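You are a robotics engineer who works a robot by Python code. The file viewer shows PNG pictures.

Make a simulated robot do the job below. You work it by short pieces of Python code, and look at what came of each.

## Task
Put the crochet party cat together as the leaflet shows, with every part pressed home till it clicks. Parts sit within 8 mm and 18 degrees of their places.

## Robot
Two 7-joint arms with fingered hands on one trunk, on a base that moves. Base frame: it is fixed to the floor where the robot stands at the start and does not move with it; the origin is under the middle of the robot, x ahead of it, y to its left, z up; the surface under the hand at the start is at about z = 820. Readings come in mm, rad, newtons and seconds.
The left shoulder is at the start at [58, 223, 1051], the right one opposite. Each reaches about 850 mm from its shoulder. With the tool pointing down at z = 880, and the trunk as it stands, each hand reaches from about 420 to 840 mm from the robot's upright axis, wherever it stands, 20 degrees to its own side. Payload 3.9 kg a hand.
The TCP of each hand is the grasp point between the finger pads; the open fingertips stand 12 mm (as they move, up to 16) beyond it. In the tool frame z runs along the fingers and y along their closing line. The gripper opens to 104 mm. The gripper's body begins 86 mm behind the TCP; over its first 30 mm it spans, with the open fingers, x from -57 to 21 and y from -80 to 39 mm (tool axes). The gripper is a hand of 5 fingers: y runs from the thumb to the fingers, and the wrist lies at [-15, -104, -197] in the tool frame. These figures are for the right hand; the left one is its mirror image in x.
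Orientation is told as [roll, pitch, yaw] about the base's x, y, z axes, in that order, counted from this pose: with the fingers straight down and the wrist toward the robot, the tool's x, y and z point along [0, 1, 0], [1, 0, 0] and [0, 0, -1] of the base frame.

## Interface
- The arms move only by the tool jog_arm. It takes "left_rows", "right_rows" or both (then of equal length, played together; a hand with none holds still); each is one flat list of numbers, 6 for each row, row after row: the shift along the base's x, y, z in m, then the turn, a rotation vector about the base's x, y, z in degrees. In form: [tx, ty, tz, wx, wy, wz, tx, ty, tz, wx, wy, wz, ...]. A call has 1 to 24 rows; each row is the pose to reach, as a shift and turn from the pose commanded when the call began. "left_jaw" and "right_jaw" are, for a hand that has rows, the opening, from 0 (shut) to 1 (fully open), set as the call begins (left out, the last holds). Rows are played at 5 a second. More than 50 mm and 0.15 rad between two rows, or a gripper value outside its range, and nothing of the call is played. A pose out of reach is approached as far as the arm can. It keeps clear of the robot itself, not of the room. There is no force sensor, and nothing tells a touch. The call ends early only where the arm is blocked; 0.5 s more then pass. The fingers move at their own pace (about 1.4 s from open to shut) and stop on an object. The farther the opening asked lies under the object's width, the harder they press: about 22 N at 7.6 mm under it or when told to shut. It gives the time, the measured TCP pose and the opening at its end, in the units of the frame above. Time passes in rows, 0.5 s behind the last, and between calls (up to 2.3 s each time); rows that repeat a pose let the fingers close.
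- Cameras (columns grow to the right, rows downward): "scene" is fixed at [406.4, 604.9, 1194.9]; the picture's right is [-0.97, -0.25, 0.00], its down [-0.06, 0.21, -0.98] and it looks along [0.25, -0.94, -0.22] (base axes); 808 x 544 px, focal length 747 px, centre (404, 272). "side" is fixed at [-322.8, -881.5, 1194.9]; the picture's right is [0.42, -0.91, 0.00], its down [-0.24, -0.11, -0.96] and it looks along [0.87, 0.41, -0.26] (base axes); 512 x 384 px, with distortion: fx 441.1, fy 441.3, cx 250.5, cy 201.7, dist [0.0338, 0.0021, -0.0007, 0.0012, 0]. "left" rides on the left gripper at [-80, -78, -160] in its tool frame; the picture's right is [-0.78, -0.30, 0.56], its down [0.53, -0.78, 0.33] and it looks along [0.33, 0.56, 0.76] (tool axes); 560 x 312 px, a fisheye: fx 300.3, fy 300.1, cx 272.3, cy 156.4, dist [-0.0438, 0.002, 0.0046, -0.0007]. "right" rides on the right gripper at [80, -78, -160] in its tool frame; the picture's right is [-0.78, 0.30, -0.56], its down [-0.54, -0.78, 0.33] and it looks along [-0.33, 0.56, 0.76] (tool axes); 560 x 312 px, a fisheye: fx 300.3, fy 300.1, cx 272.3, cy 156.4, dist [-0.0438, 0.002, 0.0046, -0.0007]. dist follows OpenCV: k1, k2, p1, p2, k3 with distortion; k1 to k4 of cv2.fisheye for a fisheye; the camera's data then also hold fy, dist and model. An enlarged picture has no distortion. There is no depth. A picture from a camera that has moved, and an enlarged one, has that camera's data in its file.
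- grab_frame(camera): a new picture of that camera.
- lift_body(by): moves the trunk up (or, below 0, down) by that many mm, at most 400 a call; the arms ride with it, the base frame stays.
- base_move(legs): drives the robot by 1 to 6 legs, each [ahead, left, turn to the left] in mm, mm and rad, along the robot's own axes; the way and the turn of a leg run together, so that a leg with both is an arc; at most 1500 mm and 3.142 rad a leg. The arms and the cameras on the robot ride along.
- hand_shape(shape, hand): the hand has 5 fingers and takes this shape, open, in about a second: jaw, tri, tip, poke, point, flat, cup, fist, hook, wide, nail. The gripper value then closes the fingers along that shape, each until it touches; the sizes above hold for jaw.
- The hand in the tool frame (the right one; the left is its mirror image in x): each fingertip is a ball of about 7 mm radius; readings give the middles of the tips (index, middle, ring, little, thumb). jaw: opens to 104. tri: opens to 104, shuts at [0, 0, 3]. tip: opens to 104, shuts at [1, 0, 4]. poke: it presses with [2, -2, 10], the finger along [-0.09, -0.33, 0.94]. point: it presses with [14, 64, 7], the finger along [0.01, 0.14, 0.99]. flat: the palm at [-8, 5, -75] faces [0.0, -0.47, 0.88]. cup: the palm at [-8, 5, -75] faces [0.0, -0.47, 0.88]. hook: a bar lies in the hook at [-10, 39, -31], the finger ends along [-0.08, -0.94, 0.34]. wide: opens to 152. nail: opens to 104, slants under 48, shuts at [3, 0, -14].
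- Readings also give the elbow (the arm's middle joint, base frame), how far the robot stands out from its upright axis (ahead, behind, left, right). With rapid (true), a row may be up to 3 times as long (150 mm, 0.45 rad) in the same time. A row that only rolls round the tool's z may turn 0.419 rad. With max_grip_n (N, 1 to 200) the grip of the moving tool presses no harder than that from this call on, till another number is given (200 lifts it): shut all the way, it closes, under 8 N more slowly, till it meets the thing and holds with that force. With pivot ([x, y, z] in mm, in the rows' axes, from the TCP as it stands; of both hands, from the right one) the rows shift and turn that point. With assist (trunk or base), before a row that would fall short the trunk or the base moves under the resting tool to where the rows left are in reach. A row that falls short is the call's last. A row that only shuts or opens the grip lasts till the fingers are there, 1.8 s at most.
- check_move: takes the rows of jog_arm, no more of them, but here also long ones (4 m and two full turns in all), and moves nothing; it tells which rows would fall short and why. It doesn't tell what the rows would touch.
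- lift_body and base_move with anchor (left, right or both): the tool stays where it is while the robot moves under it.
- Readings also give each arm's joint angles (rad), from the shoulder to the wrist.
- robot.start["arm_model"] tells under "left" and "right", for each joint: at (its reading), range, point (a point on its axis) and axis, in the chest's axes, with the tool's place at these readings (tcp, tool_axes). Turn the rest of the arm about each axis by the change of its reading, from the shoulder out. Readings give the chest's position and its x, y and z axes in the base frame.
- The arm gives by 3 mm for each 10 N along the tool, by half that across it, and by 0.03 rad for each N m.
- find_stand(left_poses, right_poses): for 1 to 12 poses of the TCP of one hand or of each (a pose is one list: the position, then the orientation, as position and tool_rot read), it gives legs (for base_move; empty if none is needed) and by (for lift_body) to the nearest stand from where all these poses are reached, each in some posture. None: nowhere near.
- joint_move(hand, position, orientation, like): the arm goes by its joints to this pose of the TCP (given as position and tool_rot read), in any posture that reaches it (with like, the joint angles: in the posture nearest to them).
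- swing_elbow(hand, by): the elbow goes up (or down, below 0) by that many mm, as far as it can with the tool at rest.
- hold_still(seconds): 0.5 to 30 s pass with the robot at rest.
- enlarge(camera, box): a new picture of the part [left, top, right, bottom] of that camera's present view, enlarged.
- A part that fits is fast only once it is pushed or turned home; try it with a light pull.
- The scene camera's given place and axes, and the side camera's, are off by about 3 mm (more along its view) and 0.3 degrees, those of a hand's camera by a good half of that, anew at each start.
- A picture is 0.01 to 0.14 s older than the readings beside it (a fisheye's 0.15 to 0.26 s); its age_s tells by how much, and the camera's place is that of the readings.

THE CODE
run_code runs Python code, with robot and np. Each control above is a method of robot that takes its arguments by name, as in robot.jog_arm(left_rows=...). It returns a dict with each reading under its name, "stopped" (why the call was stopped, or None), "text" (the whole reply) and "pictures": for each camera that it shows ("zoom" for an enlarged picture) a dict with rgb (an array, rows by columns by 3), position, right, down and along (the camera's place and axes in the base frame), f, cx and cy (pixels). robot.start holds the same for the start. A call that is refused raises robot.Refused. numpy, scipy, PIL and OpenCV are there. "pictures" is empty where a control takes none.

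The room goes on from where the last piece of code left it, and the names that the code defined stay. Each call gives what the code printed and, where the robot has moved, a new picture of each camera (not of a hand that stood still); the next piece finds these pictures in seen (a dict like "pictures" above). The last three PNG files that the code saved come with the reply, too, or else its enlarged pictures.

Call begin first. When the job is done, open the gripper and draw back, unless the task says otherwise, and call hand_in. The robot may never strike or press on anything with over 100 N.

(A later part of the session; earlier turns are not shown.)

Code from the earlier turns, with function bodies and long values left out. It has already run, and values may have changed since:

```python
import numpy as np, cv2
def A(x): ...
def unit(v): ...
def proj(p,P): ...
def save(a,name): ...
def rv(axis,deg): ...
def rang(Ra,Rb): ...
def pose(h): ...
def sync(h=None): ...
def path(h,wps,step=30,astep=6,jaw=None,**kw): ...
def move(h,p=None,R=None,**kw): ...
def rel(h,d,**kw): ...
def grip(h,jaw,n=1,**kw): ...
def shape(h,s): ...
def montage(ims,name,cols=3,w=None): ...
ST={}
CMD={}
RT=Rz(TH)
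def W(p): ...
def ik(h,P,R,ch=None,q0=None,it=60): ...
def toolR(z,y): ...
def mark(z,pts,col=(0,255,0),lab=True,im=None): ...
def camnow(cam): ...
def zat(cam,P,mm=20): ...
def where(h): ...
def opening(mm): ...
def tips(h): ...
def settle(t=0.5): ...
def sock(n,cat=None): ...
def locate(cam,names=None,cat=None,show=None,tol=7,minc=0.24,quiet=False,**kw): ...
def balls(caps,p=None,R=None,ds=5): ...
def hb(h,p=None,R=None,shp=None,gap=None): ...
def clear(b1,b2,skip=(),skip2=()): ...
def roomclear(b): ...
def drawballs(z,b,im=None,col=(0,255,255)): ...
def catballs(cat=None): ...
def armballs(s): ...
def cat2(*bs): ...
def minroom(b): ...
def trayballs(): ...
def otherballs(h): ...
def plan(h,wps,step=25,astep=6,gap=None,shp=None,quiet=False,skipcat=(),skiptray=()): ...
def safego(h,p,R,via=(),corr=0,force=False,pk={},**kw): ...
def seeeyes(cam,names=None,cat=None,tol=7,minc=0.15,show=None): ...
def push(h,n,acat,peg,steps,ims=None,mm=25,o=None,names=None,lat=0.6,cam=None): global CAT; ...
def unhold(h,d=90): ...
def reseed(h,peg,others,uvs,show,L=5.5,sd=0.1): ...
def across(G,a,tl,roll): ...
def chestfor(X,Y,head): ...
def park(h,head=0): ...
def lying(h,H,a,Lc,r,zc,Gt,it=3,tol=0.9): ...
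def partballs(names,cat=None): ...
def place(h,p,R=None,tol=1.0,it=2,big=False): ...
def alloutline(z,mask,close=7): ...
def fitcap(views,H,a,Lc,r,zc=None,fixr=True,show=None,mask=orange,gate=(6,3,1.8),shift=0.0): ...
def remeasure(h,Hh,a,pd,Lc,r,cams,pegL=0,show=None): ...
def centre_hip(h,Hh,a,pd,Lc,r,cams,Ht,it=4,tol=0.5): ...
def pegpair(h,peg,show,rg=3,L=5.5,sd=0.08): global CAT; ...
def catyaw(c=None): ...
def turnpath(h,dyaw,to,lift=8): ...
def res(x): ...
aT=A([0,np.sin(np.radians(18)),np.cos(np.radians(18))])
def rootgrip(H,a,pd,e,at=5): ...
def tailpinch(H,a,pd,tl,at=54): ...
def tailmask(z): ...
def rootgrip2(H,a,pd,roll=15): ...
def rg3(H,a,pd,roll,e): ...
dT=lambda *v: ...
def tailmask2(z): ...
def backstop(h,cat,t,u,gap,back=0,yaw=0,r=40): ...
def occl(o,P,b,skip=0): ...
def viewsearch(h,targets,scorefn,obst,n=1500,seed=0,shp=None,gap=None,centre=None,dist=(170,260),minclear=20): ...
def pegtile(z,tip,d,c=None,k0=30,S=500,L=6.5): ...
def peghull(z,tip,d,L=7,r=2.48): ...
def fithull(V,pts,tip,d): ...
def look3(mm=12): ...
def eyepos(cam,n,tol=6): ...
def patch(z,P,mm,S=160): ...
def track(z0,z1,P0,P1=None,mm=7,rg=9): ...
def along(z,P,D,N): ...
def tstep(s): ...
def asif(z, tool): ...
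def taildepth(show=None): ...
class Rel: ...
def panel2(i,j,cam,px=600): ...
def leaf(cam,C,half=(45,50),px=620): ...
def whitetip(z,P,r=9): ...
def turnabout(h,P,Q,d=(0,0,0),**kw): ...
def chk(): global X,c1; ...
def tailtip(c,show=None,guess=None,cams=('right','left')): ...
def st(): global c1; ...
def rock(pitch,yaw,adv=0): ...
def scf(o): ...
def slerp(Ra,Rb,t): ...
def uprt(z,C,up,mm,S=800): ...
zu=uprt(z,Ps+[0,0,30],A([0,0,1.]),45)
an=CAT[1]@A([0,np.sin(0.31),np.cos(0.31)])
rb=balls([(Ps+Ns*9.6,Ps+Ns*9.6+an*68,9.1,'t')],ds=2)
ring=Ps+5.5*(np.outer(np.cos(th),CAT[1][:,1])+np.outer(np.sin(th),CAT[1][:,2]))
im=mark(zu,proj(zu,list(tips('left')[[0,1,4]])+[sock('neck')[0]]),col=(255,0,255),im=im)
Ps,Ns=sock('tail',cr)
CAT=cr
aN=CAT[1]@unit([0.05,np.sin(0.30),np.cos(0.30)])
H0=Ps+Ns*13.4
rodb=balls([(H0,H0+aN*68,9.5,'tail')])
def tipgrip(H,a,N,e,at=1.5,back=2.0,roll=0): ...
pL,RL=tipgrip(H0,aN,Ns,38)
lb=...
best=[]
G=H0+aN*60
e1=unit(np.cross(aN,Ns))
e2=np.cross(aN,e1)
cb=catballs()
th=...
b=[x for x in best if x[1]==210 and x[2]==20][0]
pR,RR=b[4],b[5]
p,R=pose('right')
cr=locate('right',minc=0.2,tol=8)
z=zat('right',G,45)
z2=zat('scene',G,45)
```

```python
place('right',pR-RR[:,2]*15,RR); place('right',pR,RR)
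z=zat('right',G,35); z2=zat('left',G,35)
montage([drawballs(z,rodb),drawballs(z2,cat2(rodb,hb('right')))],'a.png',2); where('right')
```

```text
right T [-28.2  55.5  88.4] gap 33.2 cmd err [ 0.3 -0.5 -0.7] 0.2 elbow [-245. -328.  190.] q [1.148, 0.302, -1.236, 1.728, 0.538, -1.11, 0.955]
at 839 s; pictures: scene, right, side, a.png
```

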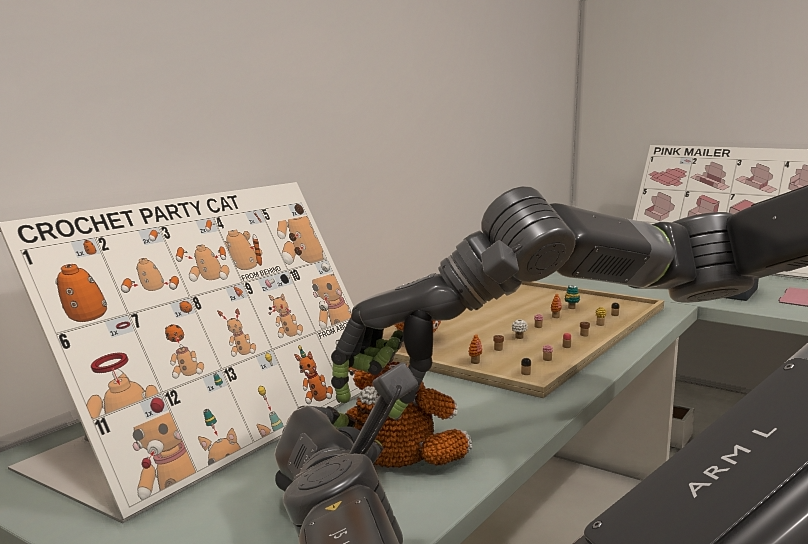

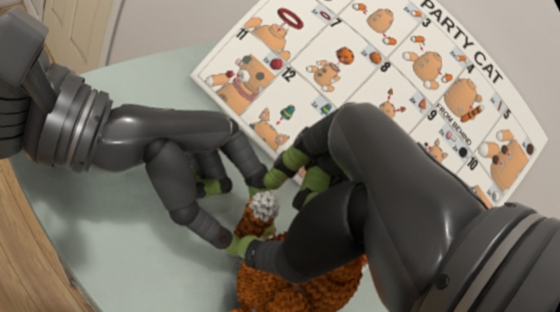

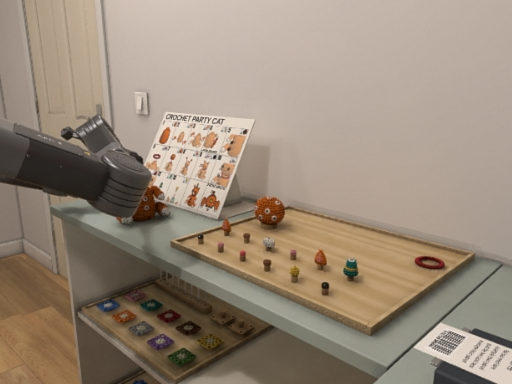

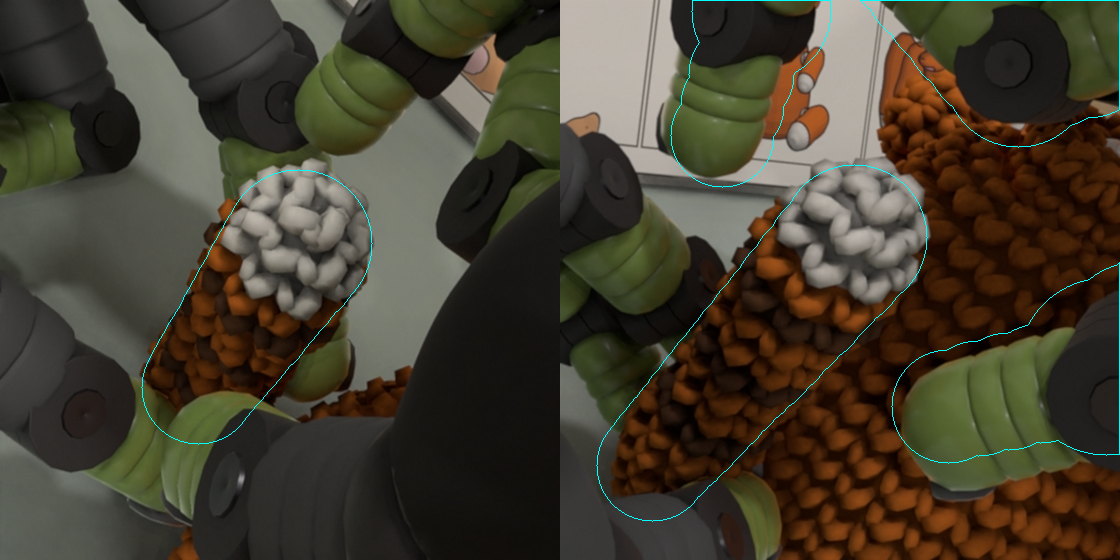

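```python
grip('right',0.0,n=4,max_grip_n=4); grip('right',0.0,n=1,max_grip_n=9); settle(); print(ST['right_fingertips'][0],ST['right_fingertips'][4])
sep=ST['right_fingertips'][0][1]-ST['right_fingertips'][4][1]
assert 24<sep<36
grip('left',opening(34),n=3); settle()
sync('left'); p,R=CMD['left']
pL,RL=tipgrip(H0,aN,Ns,36)
path('left',[(p+Ns*20,R),(pL+Ns*38+[0,0,10],RL)],step=10); settle()
print(plan('left',[CMD['left']],gap=104),clear(hb('left',gap=104),hb('right')),roomclear(hb('left',gap=104)))
z=zat('right',Ps+[0,0,10],30); z2=zat('left',Ps+[0,0,20],45); z3=zat('scene',Ps+[0,0,10],30)
montage([z['rgb'],z2['rgb'],z3['rgb']],'a.png',3)
```

```text
[0.5, 14.4, 3.8] [-0.1, -14.3, 2.9]
left plan: err 0.0 margin 0.91 q6 0.11 {'table': (13.8, 'tht')} elbow [-345.  451.  212.]
True (56.6, 'f0t', 'f0t') {'table': (12.5, 'tht'), 'wall': (288.6, 'f1'), 'leaflet': (70.9, 'f1')}
at 846 s; pictures: scene, right, left, side
```

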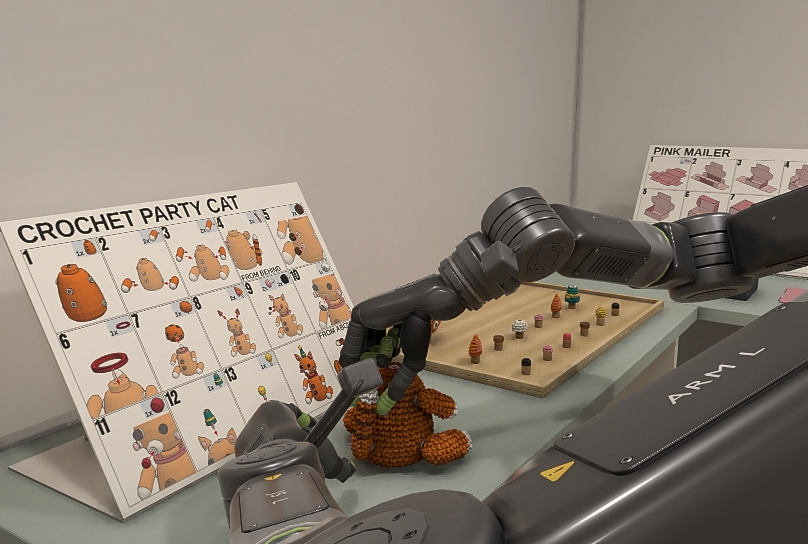

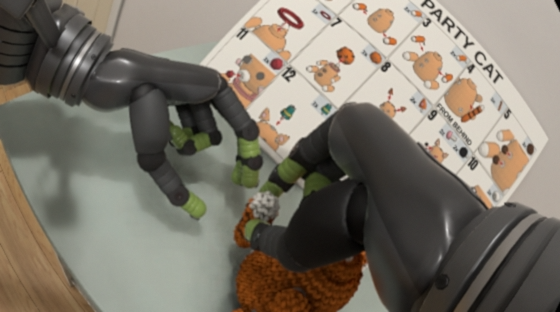

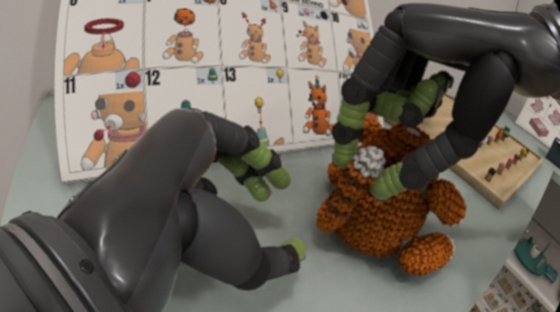

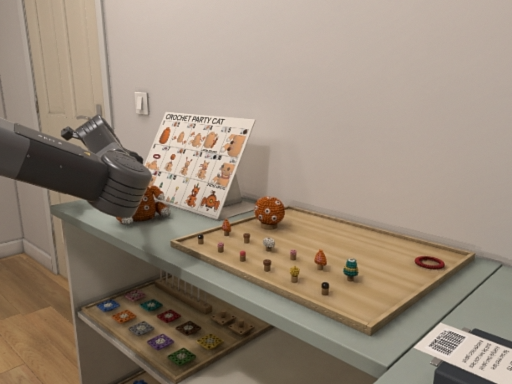

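```python
_montage=montage
def montage(ims,name,cols=3,w=None):
    if w is None and max(i.shape[1] for i in ims)*min(cols,len(ims))>1950: w=1900//cols
    if w and w*min(cols,len(ims))>1950: w=1900//cols
    _montage(ims,name,cols,w)
shape('left','tip'); grip('left',opening(36),n=4); sync('left')
place('left',pL+Ns*14,RL)
z=zat('right',Ps+[0,0,10],30); z2=zat('left',Ps+[0,0,15],35); z3=zat('scene',Ps+[0,0,10],30)
montage([mark(k,proj(k,[H0,Ps]),im=drawballs(k,rodb)) for k in (z,z2,z3)],'a.png',3)
```

```text
at 851 s; pictures: scene, left, side, a.png
```

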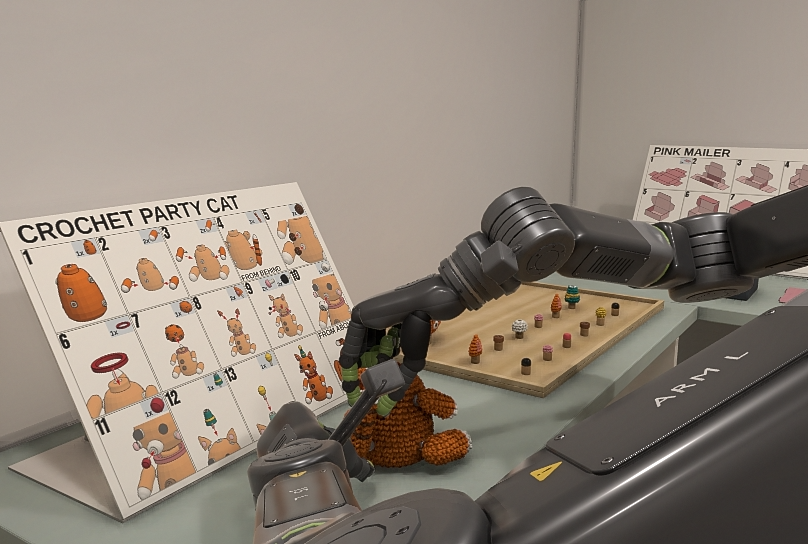

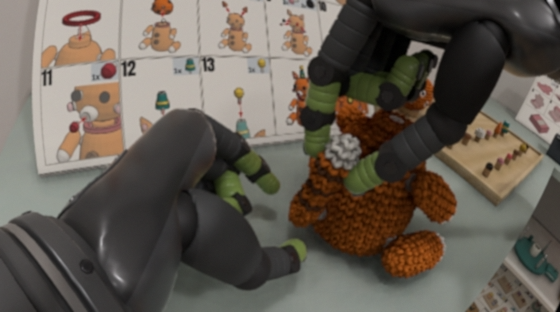

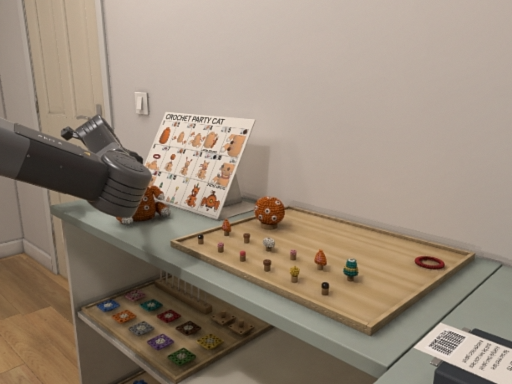

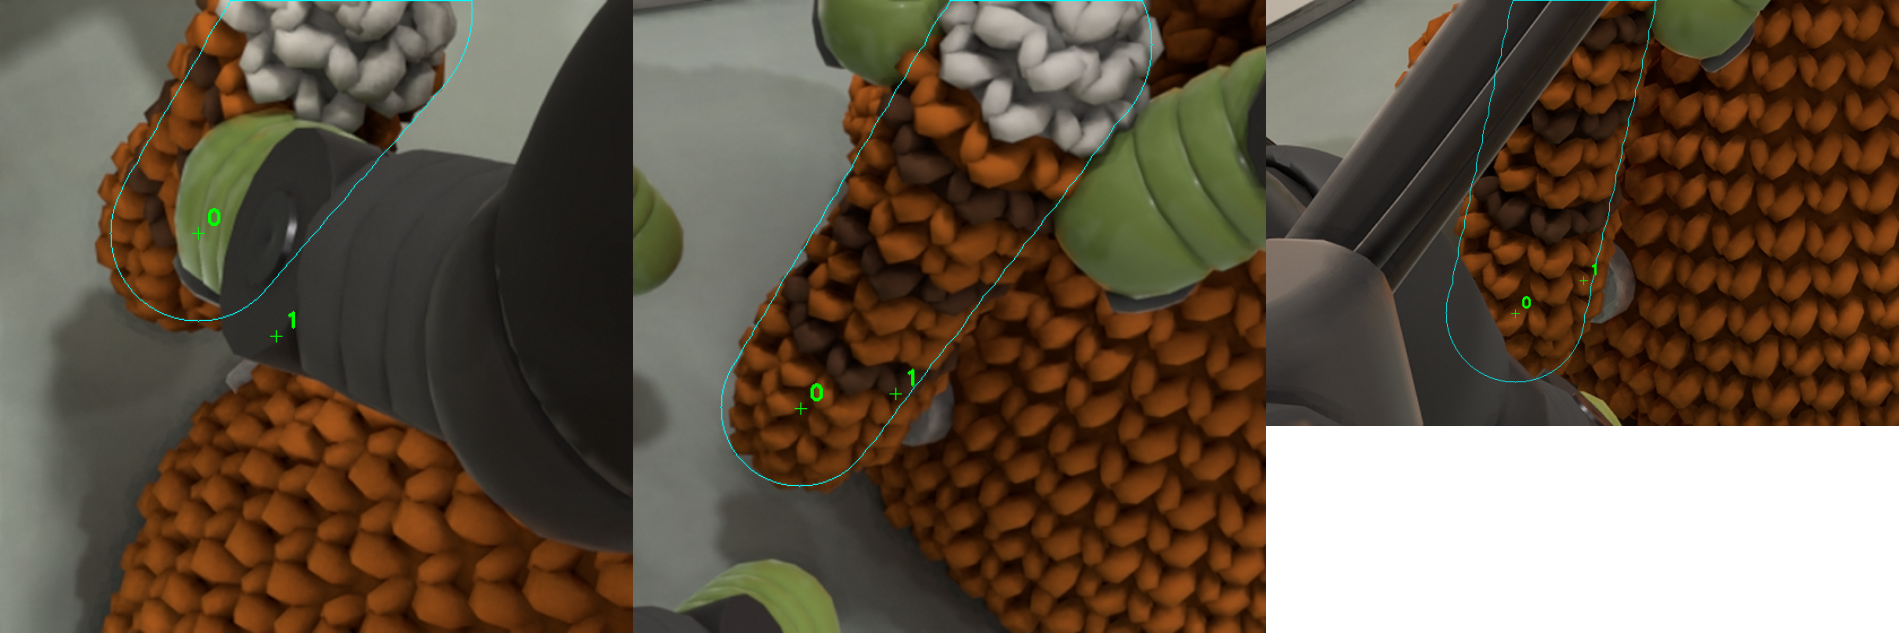

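```python
H0l=H0+z2['right']*1.1+z2['down']*0.6
pL,RL=tipgrip(H0l,aN,Ns,36,at=2.5,back=1.2)
place('left',pL,RL); i1=zat('left',Ps+[0,0,10],30)['rgb']; i2=zat('right',Ps+[0,0,10],35)['rgb']
grip('left',0.0,n=4,max_grip_n=4); grip('left',0.0,n=2,max_grip_n=14); settle(); print(ST['left_fingertips'][0],ST['left_fingertips'][4])
montage([i1,i2,zat('left',Ps+[0,0,10],30)['rgb'],zat('right',Ps+[0,0,10],35)['rgb']],'a.png',4)
```

```text
[-0.9, 11.3, 4.9] [0.2, -16.1, 2.4]
at 858 s; pictures: scene, left, side, a.png
```

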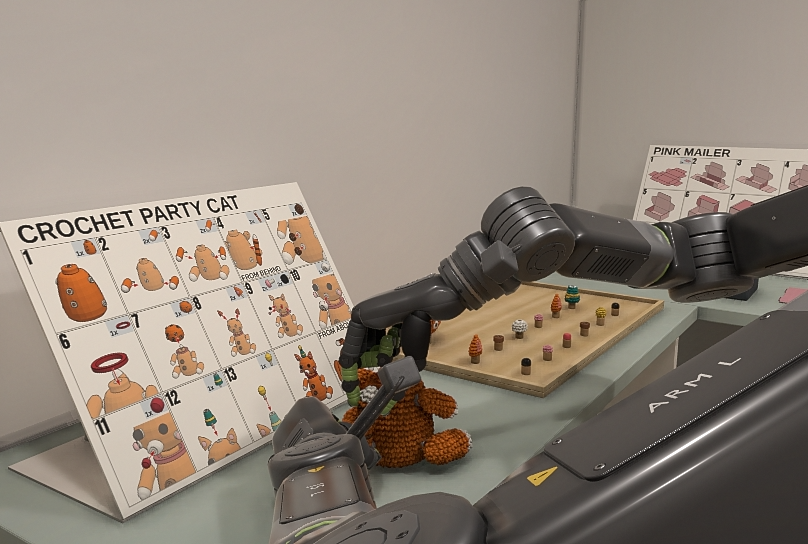

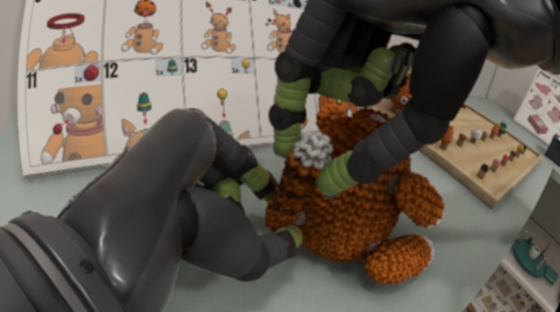

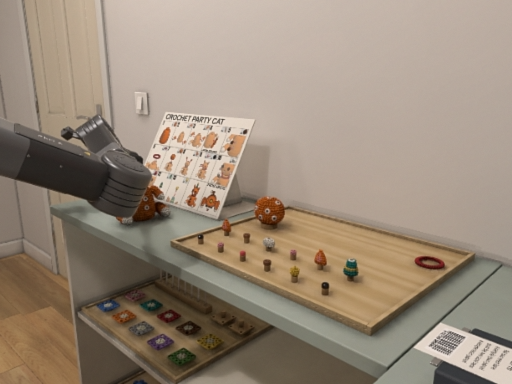

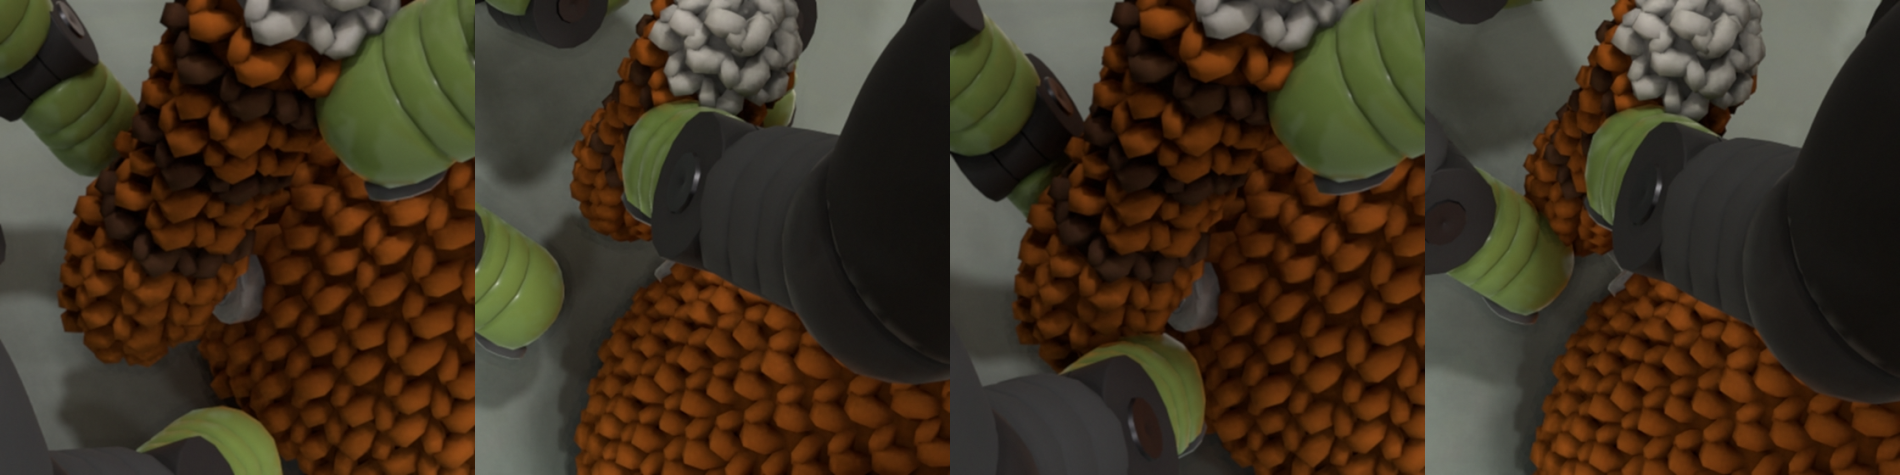

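```python
grip('right',opening(38),n=3); sync('right'); p,R=CMD['right']
move('right',p-R[:,2]*50,R,step=15)
pb,Rb=backstop('right',CAT,45,29,20,back=10)
p,R=pose('right'); grip('right',opening(20))
safego('right',pb,Rb,via=[(W([-20,-60,160]),slerp(R,Rb,0.5)),(pb-Rb[:,2]*70,Rb)],step=25)
c1=locate('right',tol=8); pb,Rb=backstop('right',c1,45,29,20,back=0.0); place('right',pb,Rb); c1=locate('right',cat=c1)
Ps,Ns=sock('tail',c1); lc=camnow('left')['position']
body=[c1[0]+c1[1]@[r*np.cos(np.radians(az)),r*np.sin(np.radians(az)),u] for az,u,r in ((24,30,40),(28,40,39),(32,22,39.5))]
T=Ps+Ns*13+c1[1]@aT*5; T=T+unit(lc-T)*9
rl=Rel('left',body,[T],Ns,mm=30); i0=mark(rl.z,proj(rl.z,body+[T])); ims=[i0]
sync()
for s in (2,2,2,2,2):
    rel('left',-Ns*s,step=3); settle(); st(); ims.append(rl.im)
montage(ims,'a.png',3)
```

```text
right plan: err 0.0 margin 0.61 q6 -0.86 {'table': (20.0, 'f3'), 'cat': (9.1, 'f0t', 'body')} elbow [-357. -401.  100.]
cat by ['right'] ['neck', 'b1', 'b2'] T [-14.55  -2.04   0.04] rpy [-0.8  -0.4  85.91] res 0.01 sd [0.3 0.1 0.3 0.3 0.3 0.5]
cat by ['right'] ['neck', 'b1', 'b2'] T [-16.45  -1.53  -0.19] rpy [ 0.76  0.18 87.59] res 0.03 sd [0.3 0.1 0.3 0.3 0.4 0.5]
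lag [ 1.5 -0.2 -0.4] right [-0.   0.1 -0. ] cat [-16.3  -1.6  -0.4] [ 1.   0.3 87.5]
  body came [2.1 2.3 2.2] part slipped [-0.4] q 0.89 => in by 2.58
lag [0.2 0.2 0.3] right [-0.3 -0.  -0.3] cat [-15.6  -1.7  -0.5] [ 0.2 -0.1 86.3]
  body came [1.6 1.4 1.7] part slipped [0.7] q 0.78 => in by 0.86
lag [ 3.8 -0.5  1.3] right [-2.1  0.8 -1.3] cat [-17.9  -2.3  -0.7] [ 0.5 -0.2 84. ]
  body came [4.9 4.9 5.2] part slipped [2.2] q 0.89 => in by 2.74
lag [3.  0.2 0.3] right [-0.8  0.4 -0.2] cat [-17.6  -1.9  -0.3] [ 0.9  0.2 83.6]
  body came [4.8 5.1 5.1] part slipped [2.4] q 0.88 => in by 2.66
lag [ 5.1 -0.2  0.4] right [-1.7  0.9 -1.2] cat [-18.6  -2.9  -1.1] [ 0.9  0.1 83.7]
  body came [5.  5.1 5.1] part slipped [2.] q 0.84 => in by 3.03
at 873 s; pictures: scene, right, left, side, a.png
```

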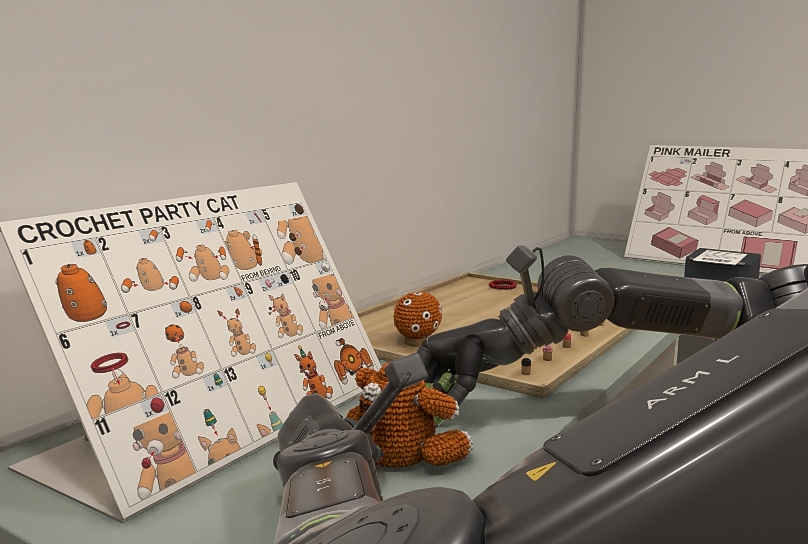

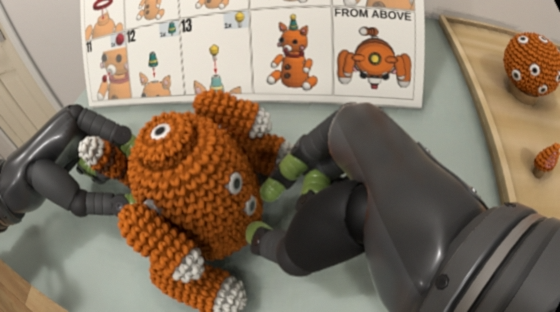

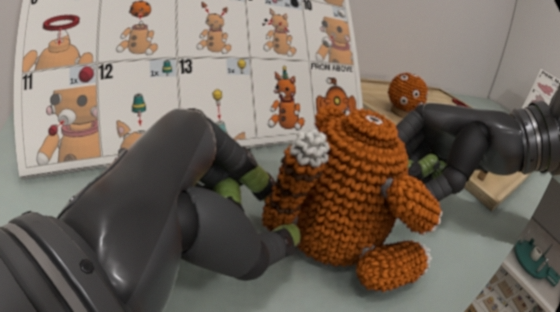

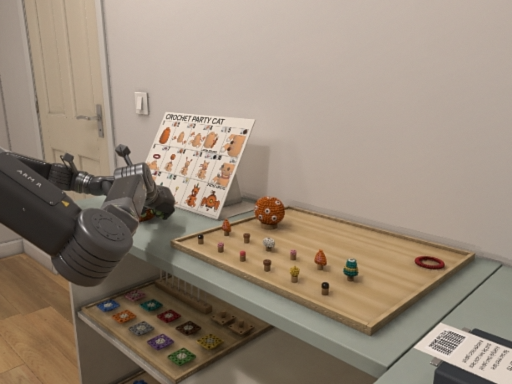

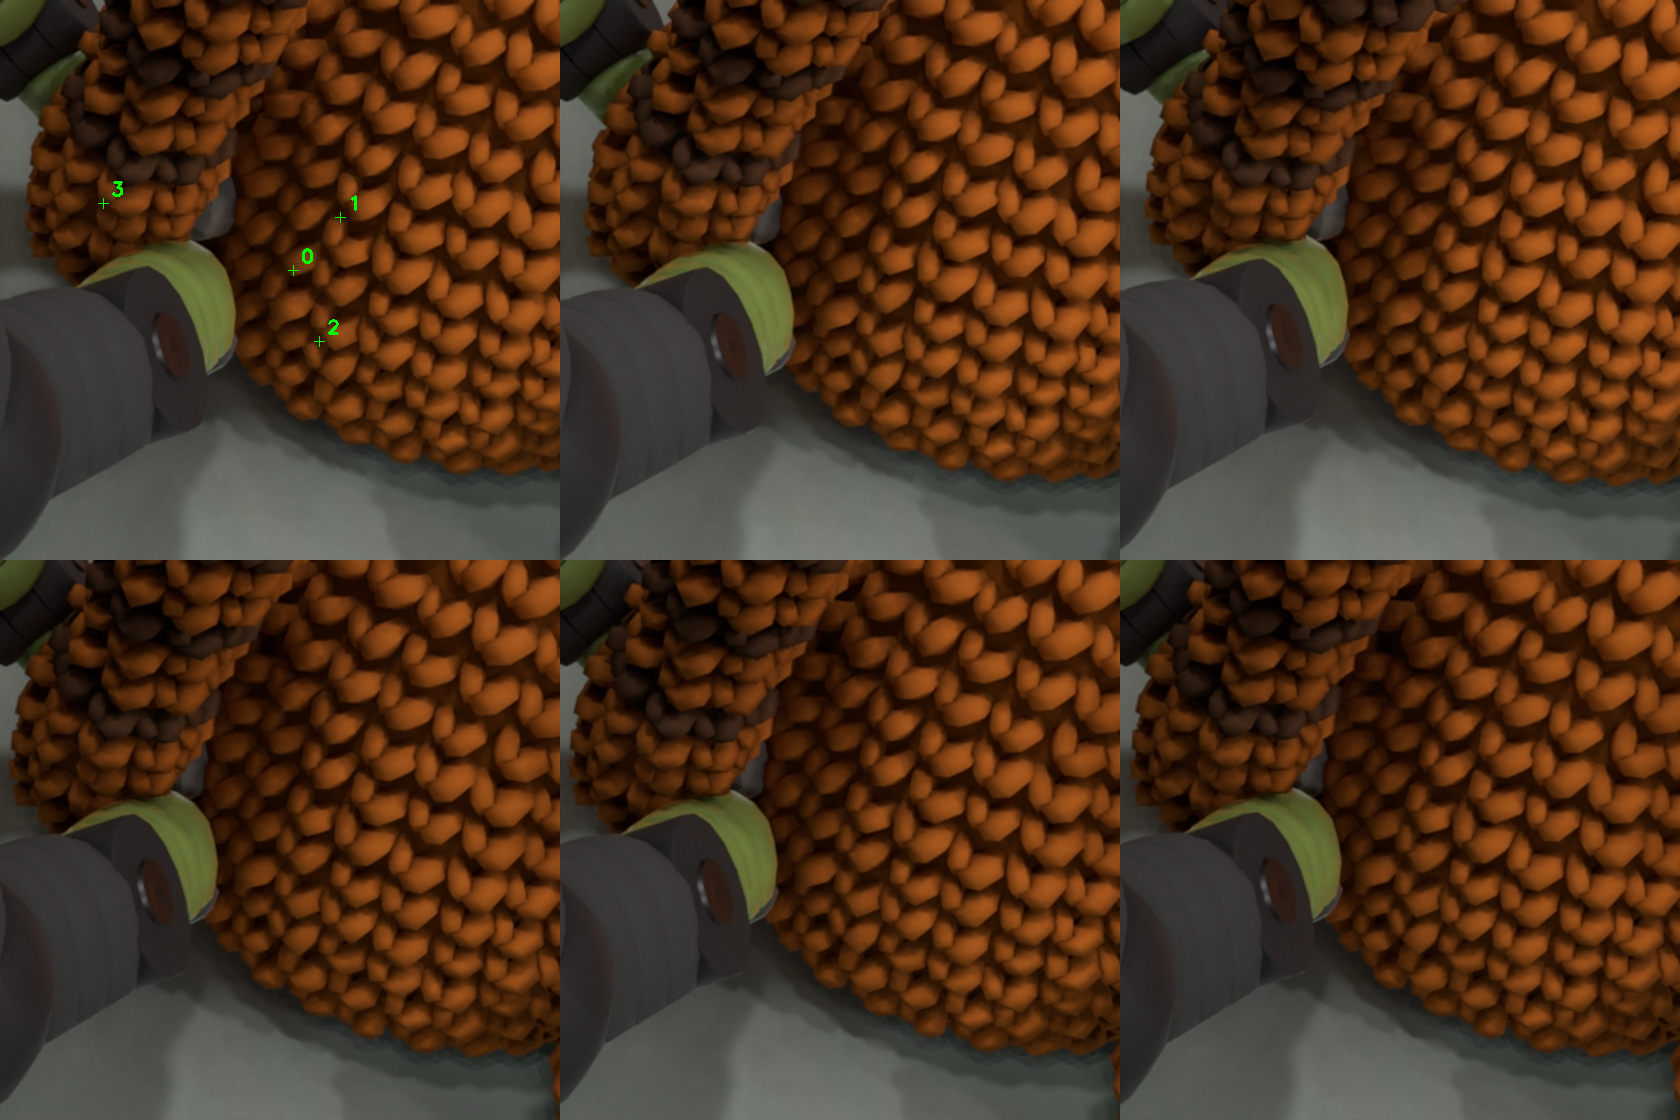

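```python
ims=[rl.im]
rel('left',-Ns*2,step=3); settle(); st()
for s in (-6,-4,-3,-3):
    rel('left',-Ns*s,step=3); settle(); dd=st(); ims.append(rl.im)
    if dd<0.3: break
montage(ims,'a.png',3)
```

```text
lag [ 7.4 -0.9  0.6] right [-3.2  0.4 -0.7] cat [-17.9  -4.6  -0.8] [ 0.8  0.2 83.1]
  body came [5.2 5.5 5.5] part slipped [2.1] q 0.82 => in by 3.32
lag [ 1.8 -1.1  1.4] right [-0.7  0.7 -1.2] cat [-17.6  -1.9  -1.1] [ 0.7 -0.4 83.9]
  body came [4.6 4.8 5. ] part slipped [1.6] q 0.85 => in by 3.17
lag [ 0.1  0.2 -1. ] right [ 1.2  0.7 -0.1] cat [-17.3  -0.3  -0.2] [ 0.5  0.1 84. ]
  body came [4.2 4.2 4.4] part slipped [1.2] q 0.87 => in by 2.96
lag [ 2.5  0.4 -0. ] right [ 0.8  2.6 -0.8] cat [-18.2   3.4  -0.6] [ 0.5 -0.3 85. ]
  body came [3.5 3.6 3.8] part slipped [0.2] q 0.85 => in by 3.35
lag [ 1.1 -0.2  1. ] right [ 0.7  2.5 -0.8] cat [-17.5   5.5  -0.4] [ 0.5 -0.5 85.4]
  body came [3.7 3.7 3.9] part slipped [0.7] q 0.89 => in by 3.08
at 880 s; pictures: scene, left, side, a.png
```

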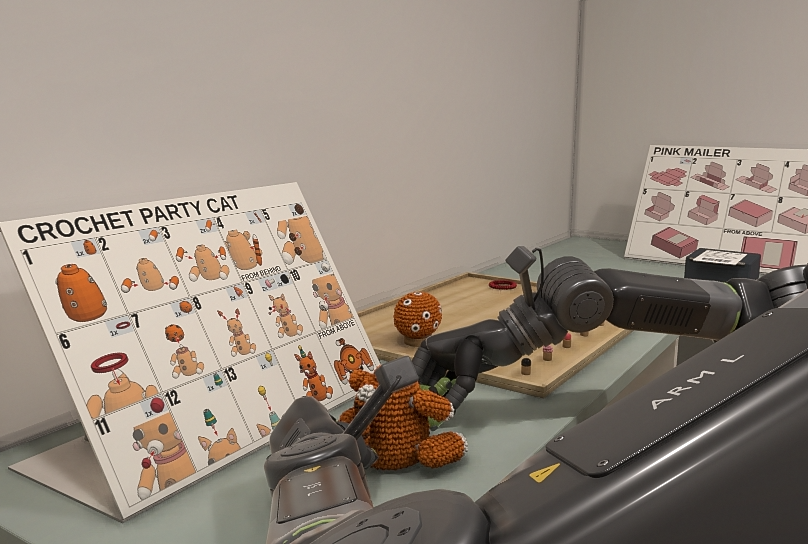

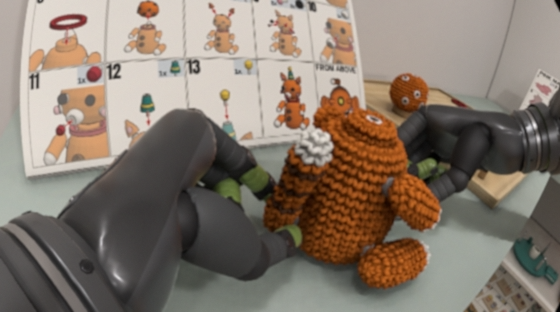

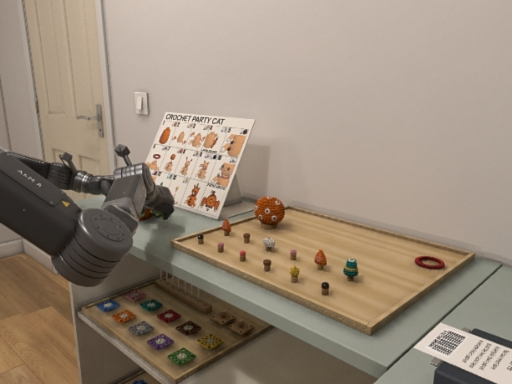

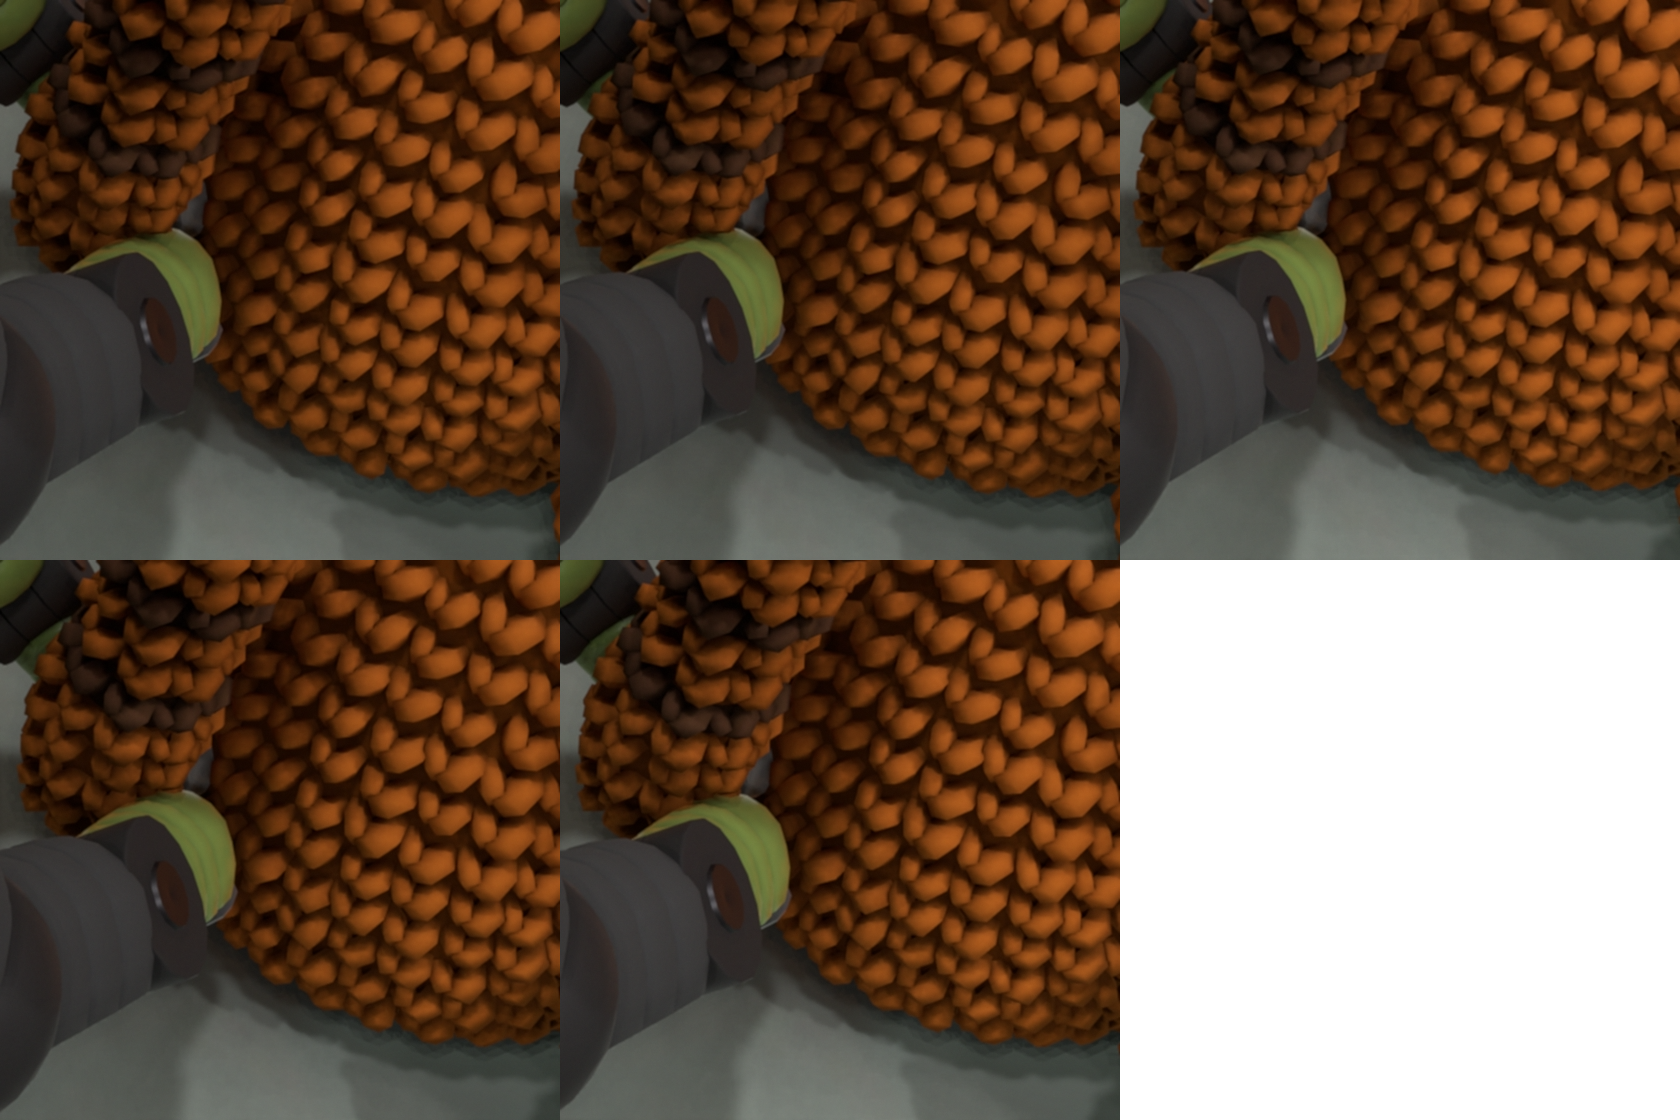

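```python
Ps,Ns=sock('tail',c1); X=Ps+Ns*10+c1[1]@aT*69; ims=[]
X,q=tailtip(c1,ims,X)
grip('left',0.0,n=1,max_grip_n=5)
turnabout('left',Ps,rv(Ns,6),step=2,astep=2); settle(); st(); X,q=tailtip(c1,ims,X)
turnabout('left',Ps,rv(Ns,-6),step=2,astep=2); settle(); st(); X,q=tailtip(c1,ims,X)
montage(ims,'a.png',6)
```

```text
tail tip from socket [13.6 18.9 68.2] lean 15.5 miss [0.7 0.7]
lag [ 1.9 -0.5  1.6] right [ 0.7  2.5 -0.8] cat [-17.5   6.   -0.5] [ 0.7 -0.3 85.6]
  body came [5.2 1.7 5.9] part slipped [-0.3] q 0.66 => in by 5.49
   tail tip from socket [ 9.8 12.8 71.2] lean 10.2 miss [0.7 0.7]
lag [ 2.3 -0.5 -0.3] right [ 0.8  2.6 -0.7] cat [-17.8   6.3  -0.5] [ 0.7 -0.  85.9]
  body came [3.  3.1 3.1] part slipped [0.5] q 0.84 => in by 2.57
   tail tip from socket [11.6 17.3 68.7] lean 14.2 miss [0.2 0.2]
at 884 s; pictures: scene, side, a.png
```

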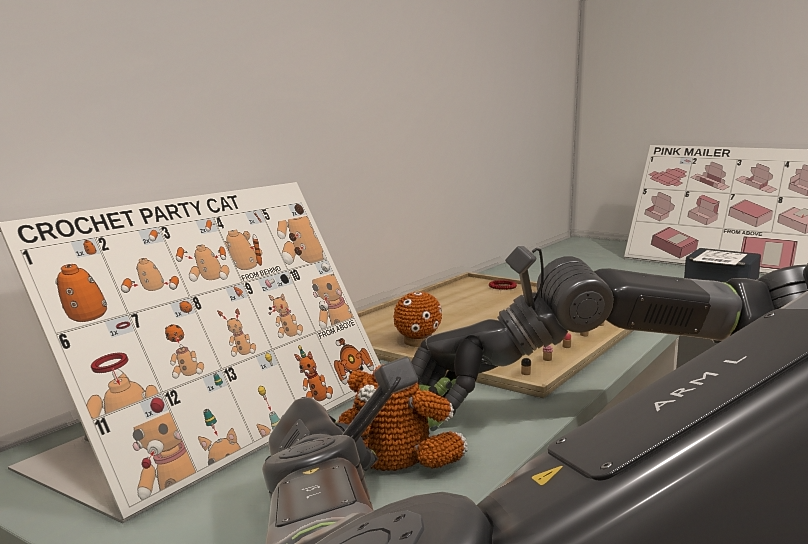

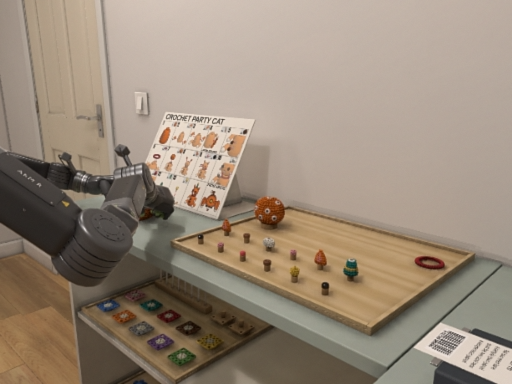

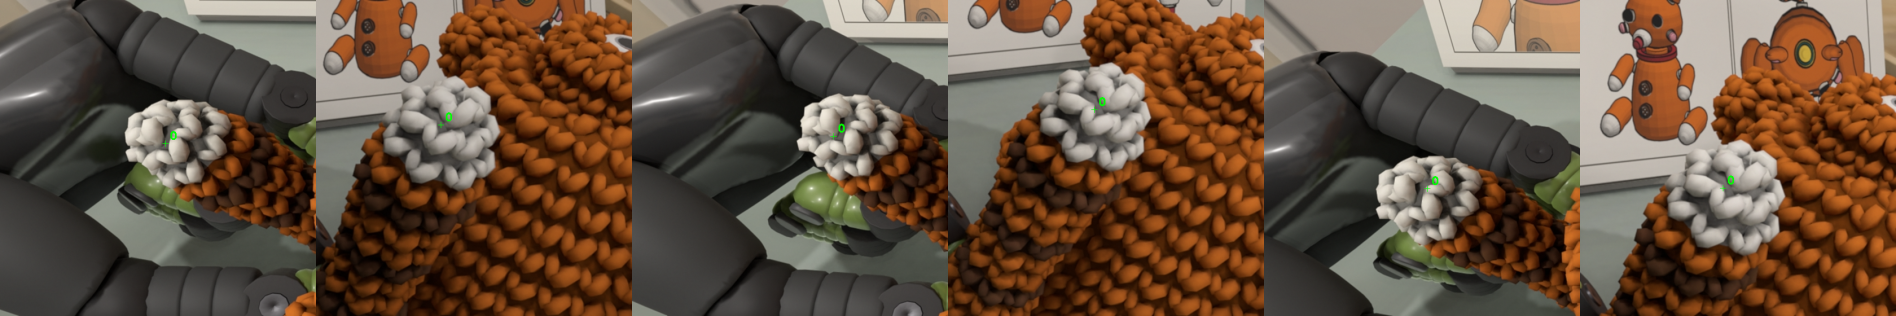

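```python
turnabout('left',Ps,rv(Ns,-4),step=2,astep=2); settle(); st(); X,q=tailtip(c1,None,X)
CAT=c1; Ps,Ns=sock('tail'); aN=CAT[1]@unit([0.0,np.sin(0.32),np.cos(0.32)]); H0=Ps+Ns*9.8; G=H0+aN*60
rodb=balls([(H0,H0+aN*68,9.5,'tail')])
e1=unit(np.cross(aN,Ns)); e2=np.cross(aN,e1); y=e1*np.cos(np.radians(205))+e2*np.sin(np.radians(205)); RR=rv(y,20)@toolR(-aN,y); pR=G-RR[:,2]*3.5
b=hb('right',pR,RR,'tip',34); print(clear(b,catballs(),(),('tail',)),clear(b,otherballs('right')))
p,R=pose('right'); sync('right'); move('right',p-R[:,2]*60,R); grip('right',opening(36))
safego('right',pR-RR[:,2]*40,RR,via=[(W([-20,-60,160]),slerp(R,RR,0.5)),(pR-RR[:,2]*60,RR)],step=25)
place('right',pR-RR[:,2]*12,RR); place('right',pR,RR)
za=zat('right',G,35); 
grip('left',opening(30),n=3); settle(1.5)
zb=zat('right',G,35)
montage([drawballs(za,rodb),drawballs(zb,rodb),zat('left',Ps+[0,0,20],45)['rgb']],'a.png',3)
```

```text
lag [ 2.6 -0.8  0.4] right [ 0.8  2.6 -0.7] cat [-17.6   5.8  -0.6] [ 0.7  0.1 85.5]
  body came [3.1 3.5 2.8] part slipped [-0.1] q 0.63 => in by 3.23
   tail tip from socket [ 8.7 24.1 68.5] lean 19.4 miss [0.7 0.7]
(8.7, 'f3', 'neck') (17.5, 'f0t', 'f0')
right plan: err 0.0 margin 0.60 q6 -0.91 {'cat': (22.8, 'f0t', 'tail')} elbow [-245. -342.  198.]
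at 901 s; pictures: scene, right, left, side, a.png
```

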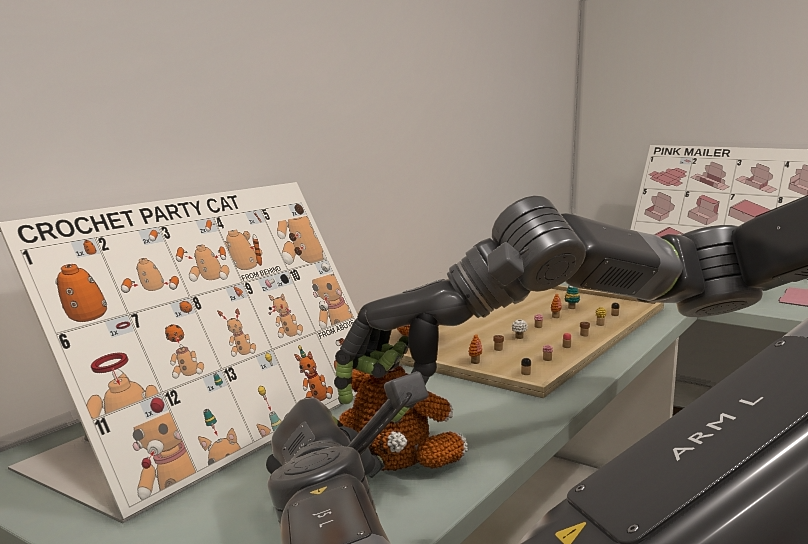

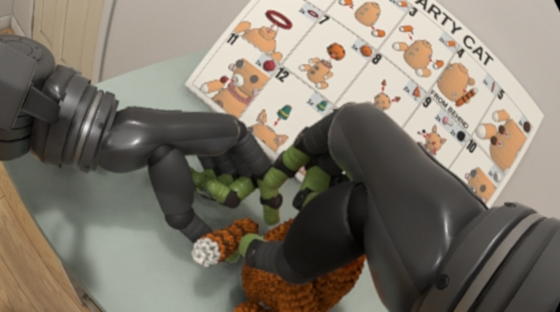

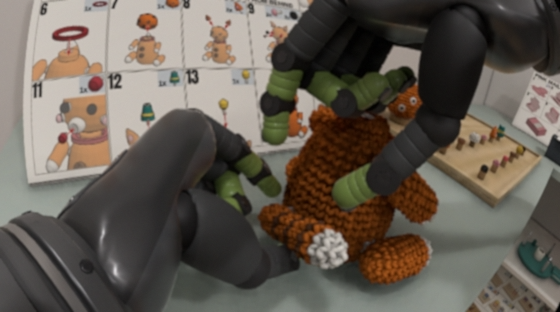

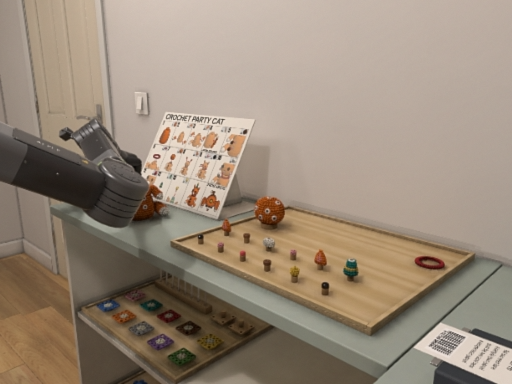

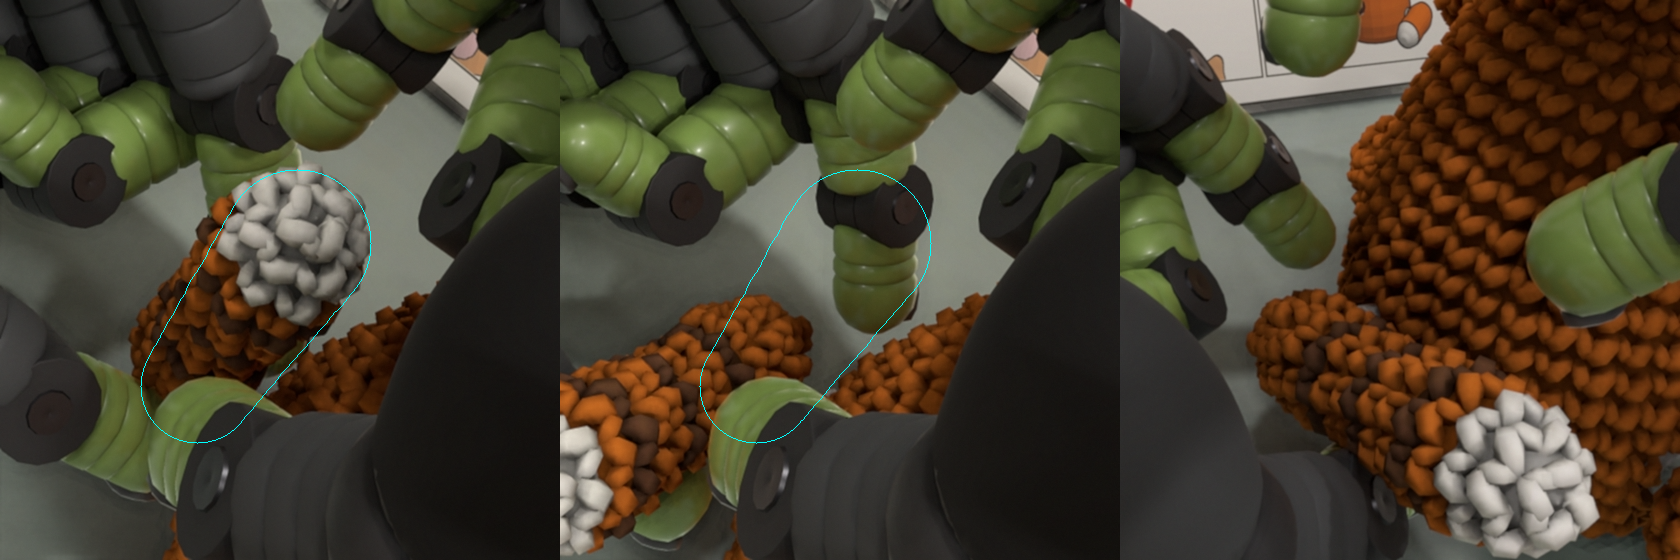

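```python
zs_=[zat('right',Ps+Ns*6,22),zat('left',Ps+Ns*6,22),zat('scene',Ps+CAT[1][:,1]*25+[0,0,10],50),zat('right',Ps+CAT[1][:,1]*25+Ns*10,50),zat('left',Ps+CAT[1][:,1]*25+Ns*10,50),zat('side',Ps,100)]
montage([mark(z,proj(z,[Ps,H0])) for z in zs_],'a.png',3,w=630)
where('left'); where('right'); print([(CAT[1].T@(t-Ps)).round(1) for t in tips('left')[[0,4]]],[(CAT[1].T@(t-Ps)).round(1) for t in tips('right')[[0,4]]])
```

```text
left T [-13.1  58.2  32.4] gap 33.7 cmd err [-0.7  1.5  0.9] 0.3 elbow [-357.  429.  172.] q [0.845, 0.833, -1.227, 1.623, -0.279, 0.056, 2.182]
right T [-32.6  59.5  87.4] gap 34.9 cmd err [ 1.1 -4.5  1.4] 0.4 elbow [-256. -328.  174.] q [1.087, 0.305, -1.201, 1.763, 0.459, -1.107, 1.031]
[array([  6.5, -21. ,  12.4]), array([ 9.1, 22.5, -5.1])] [array([21.7, -1.5, 64.2]), array([ 0.5, 41.3, 50.9])]
at 901 s; pictures: a.png
```

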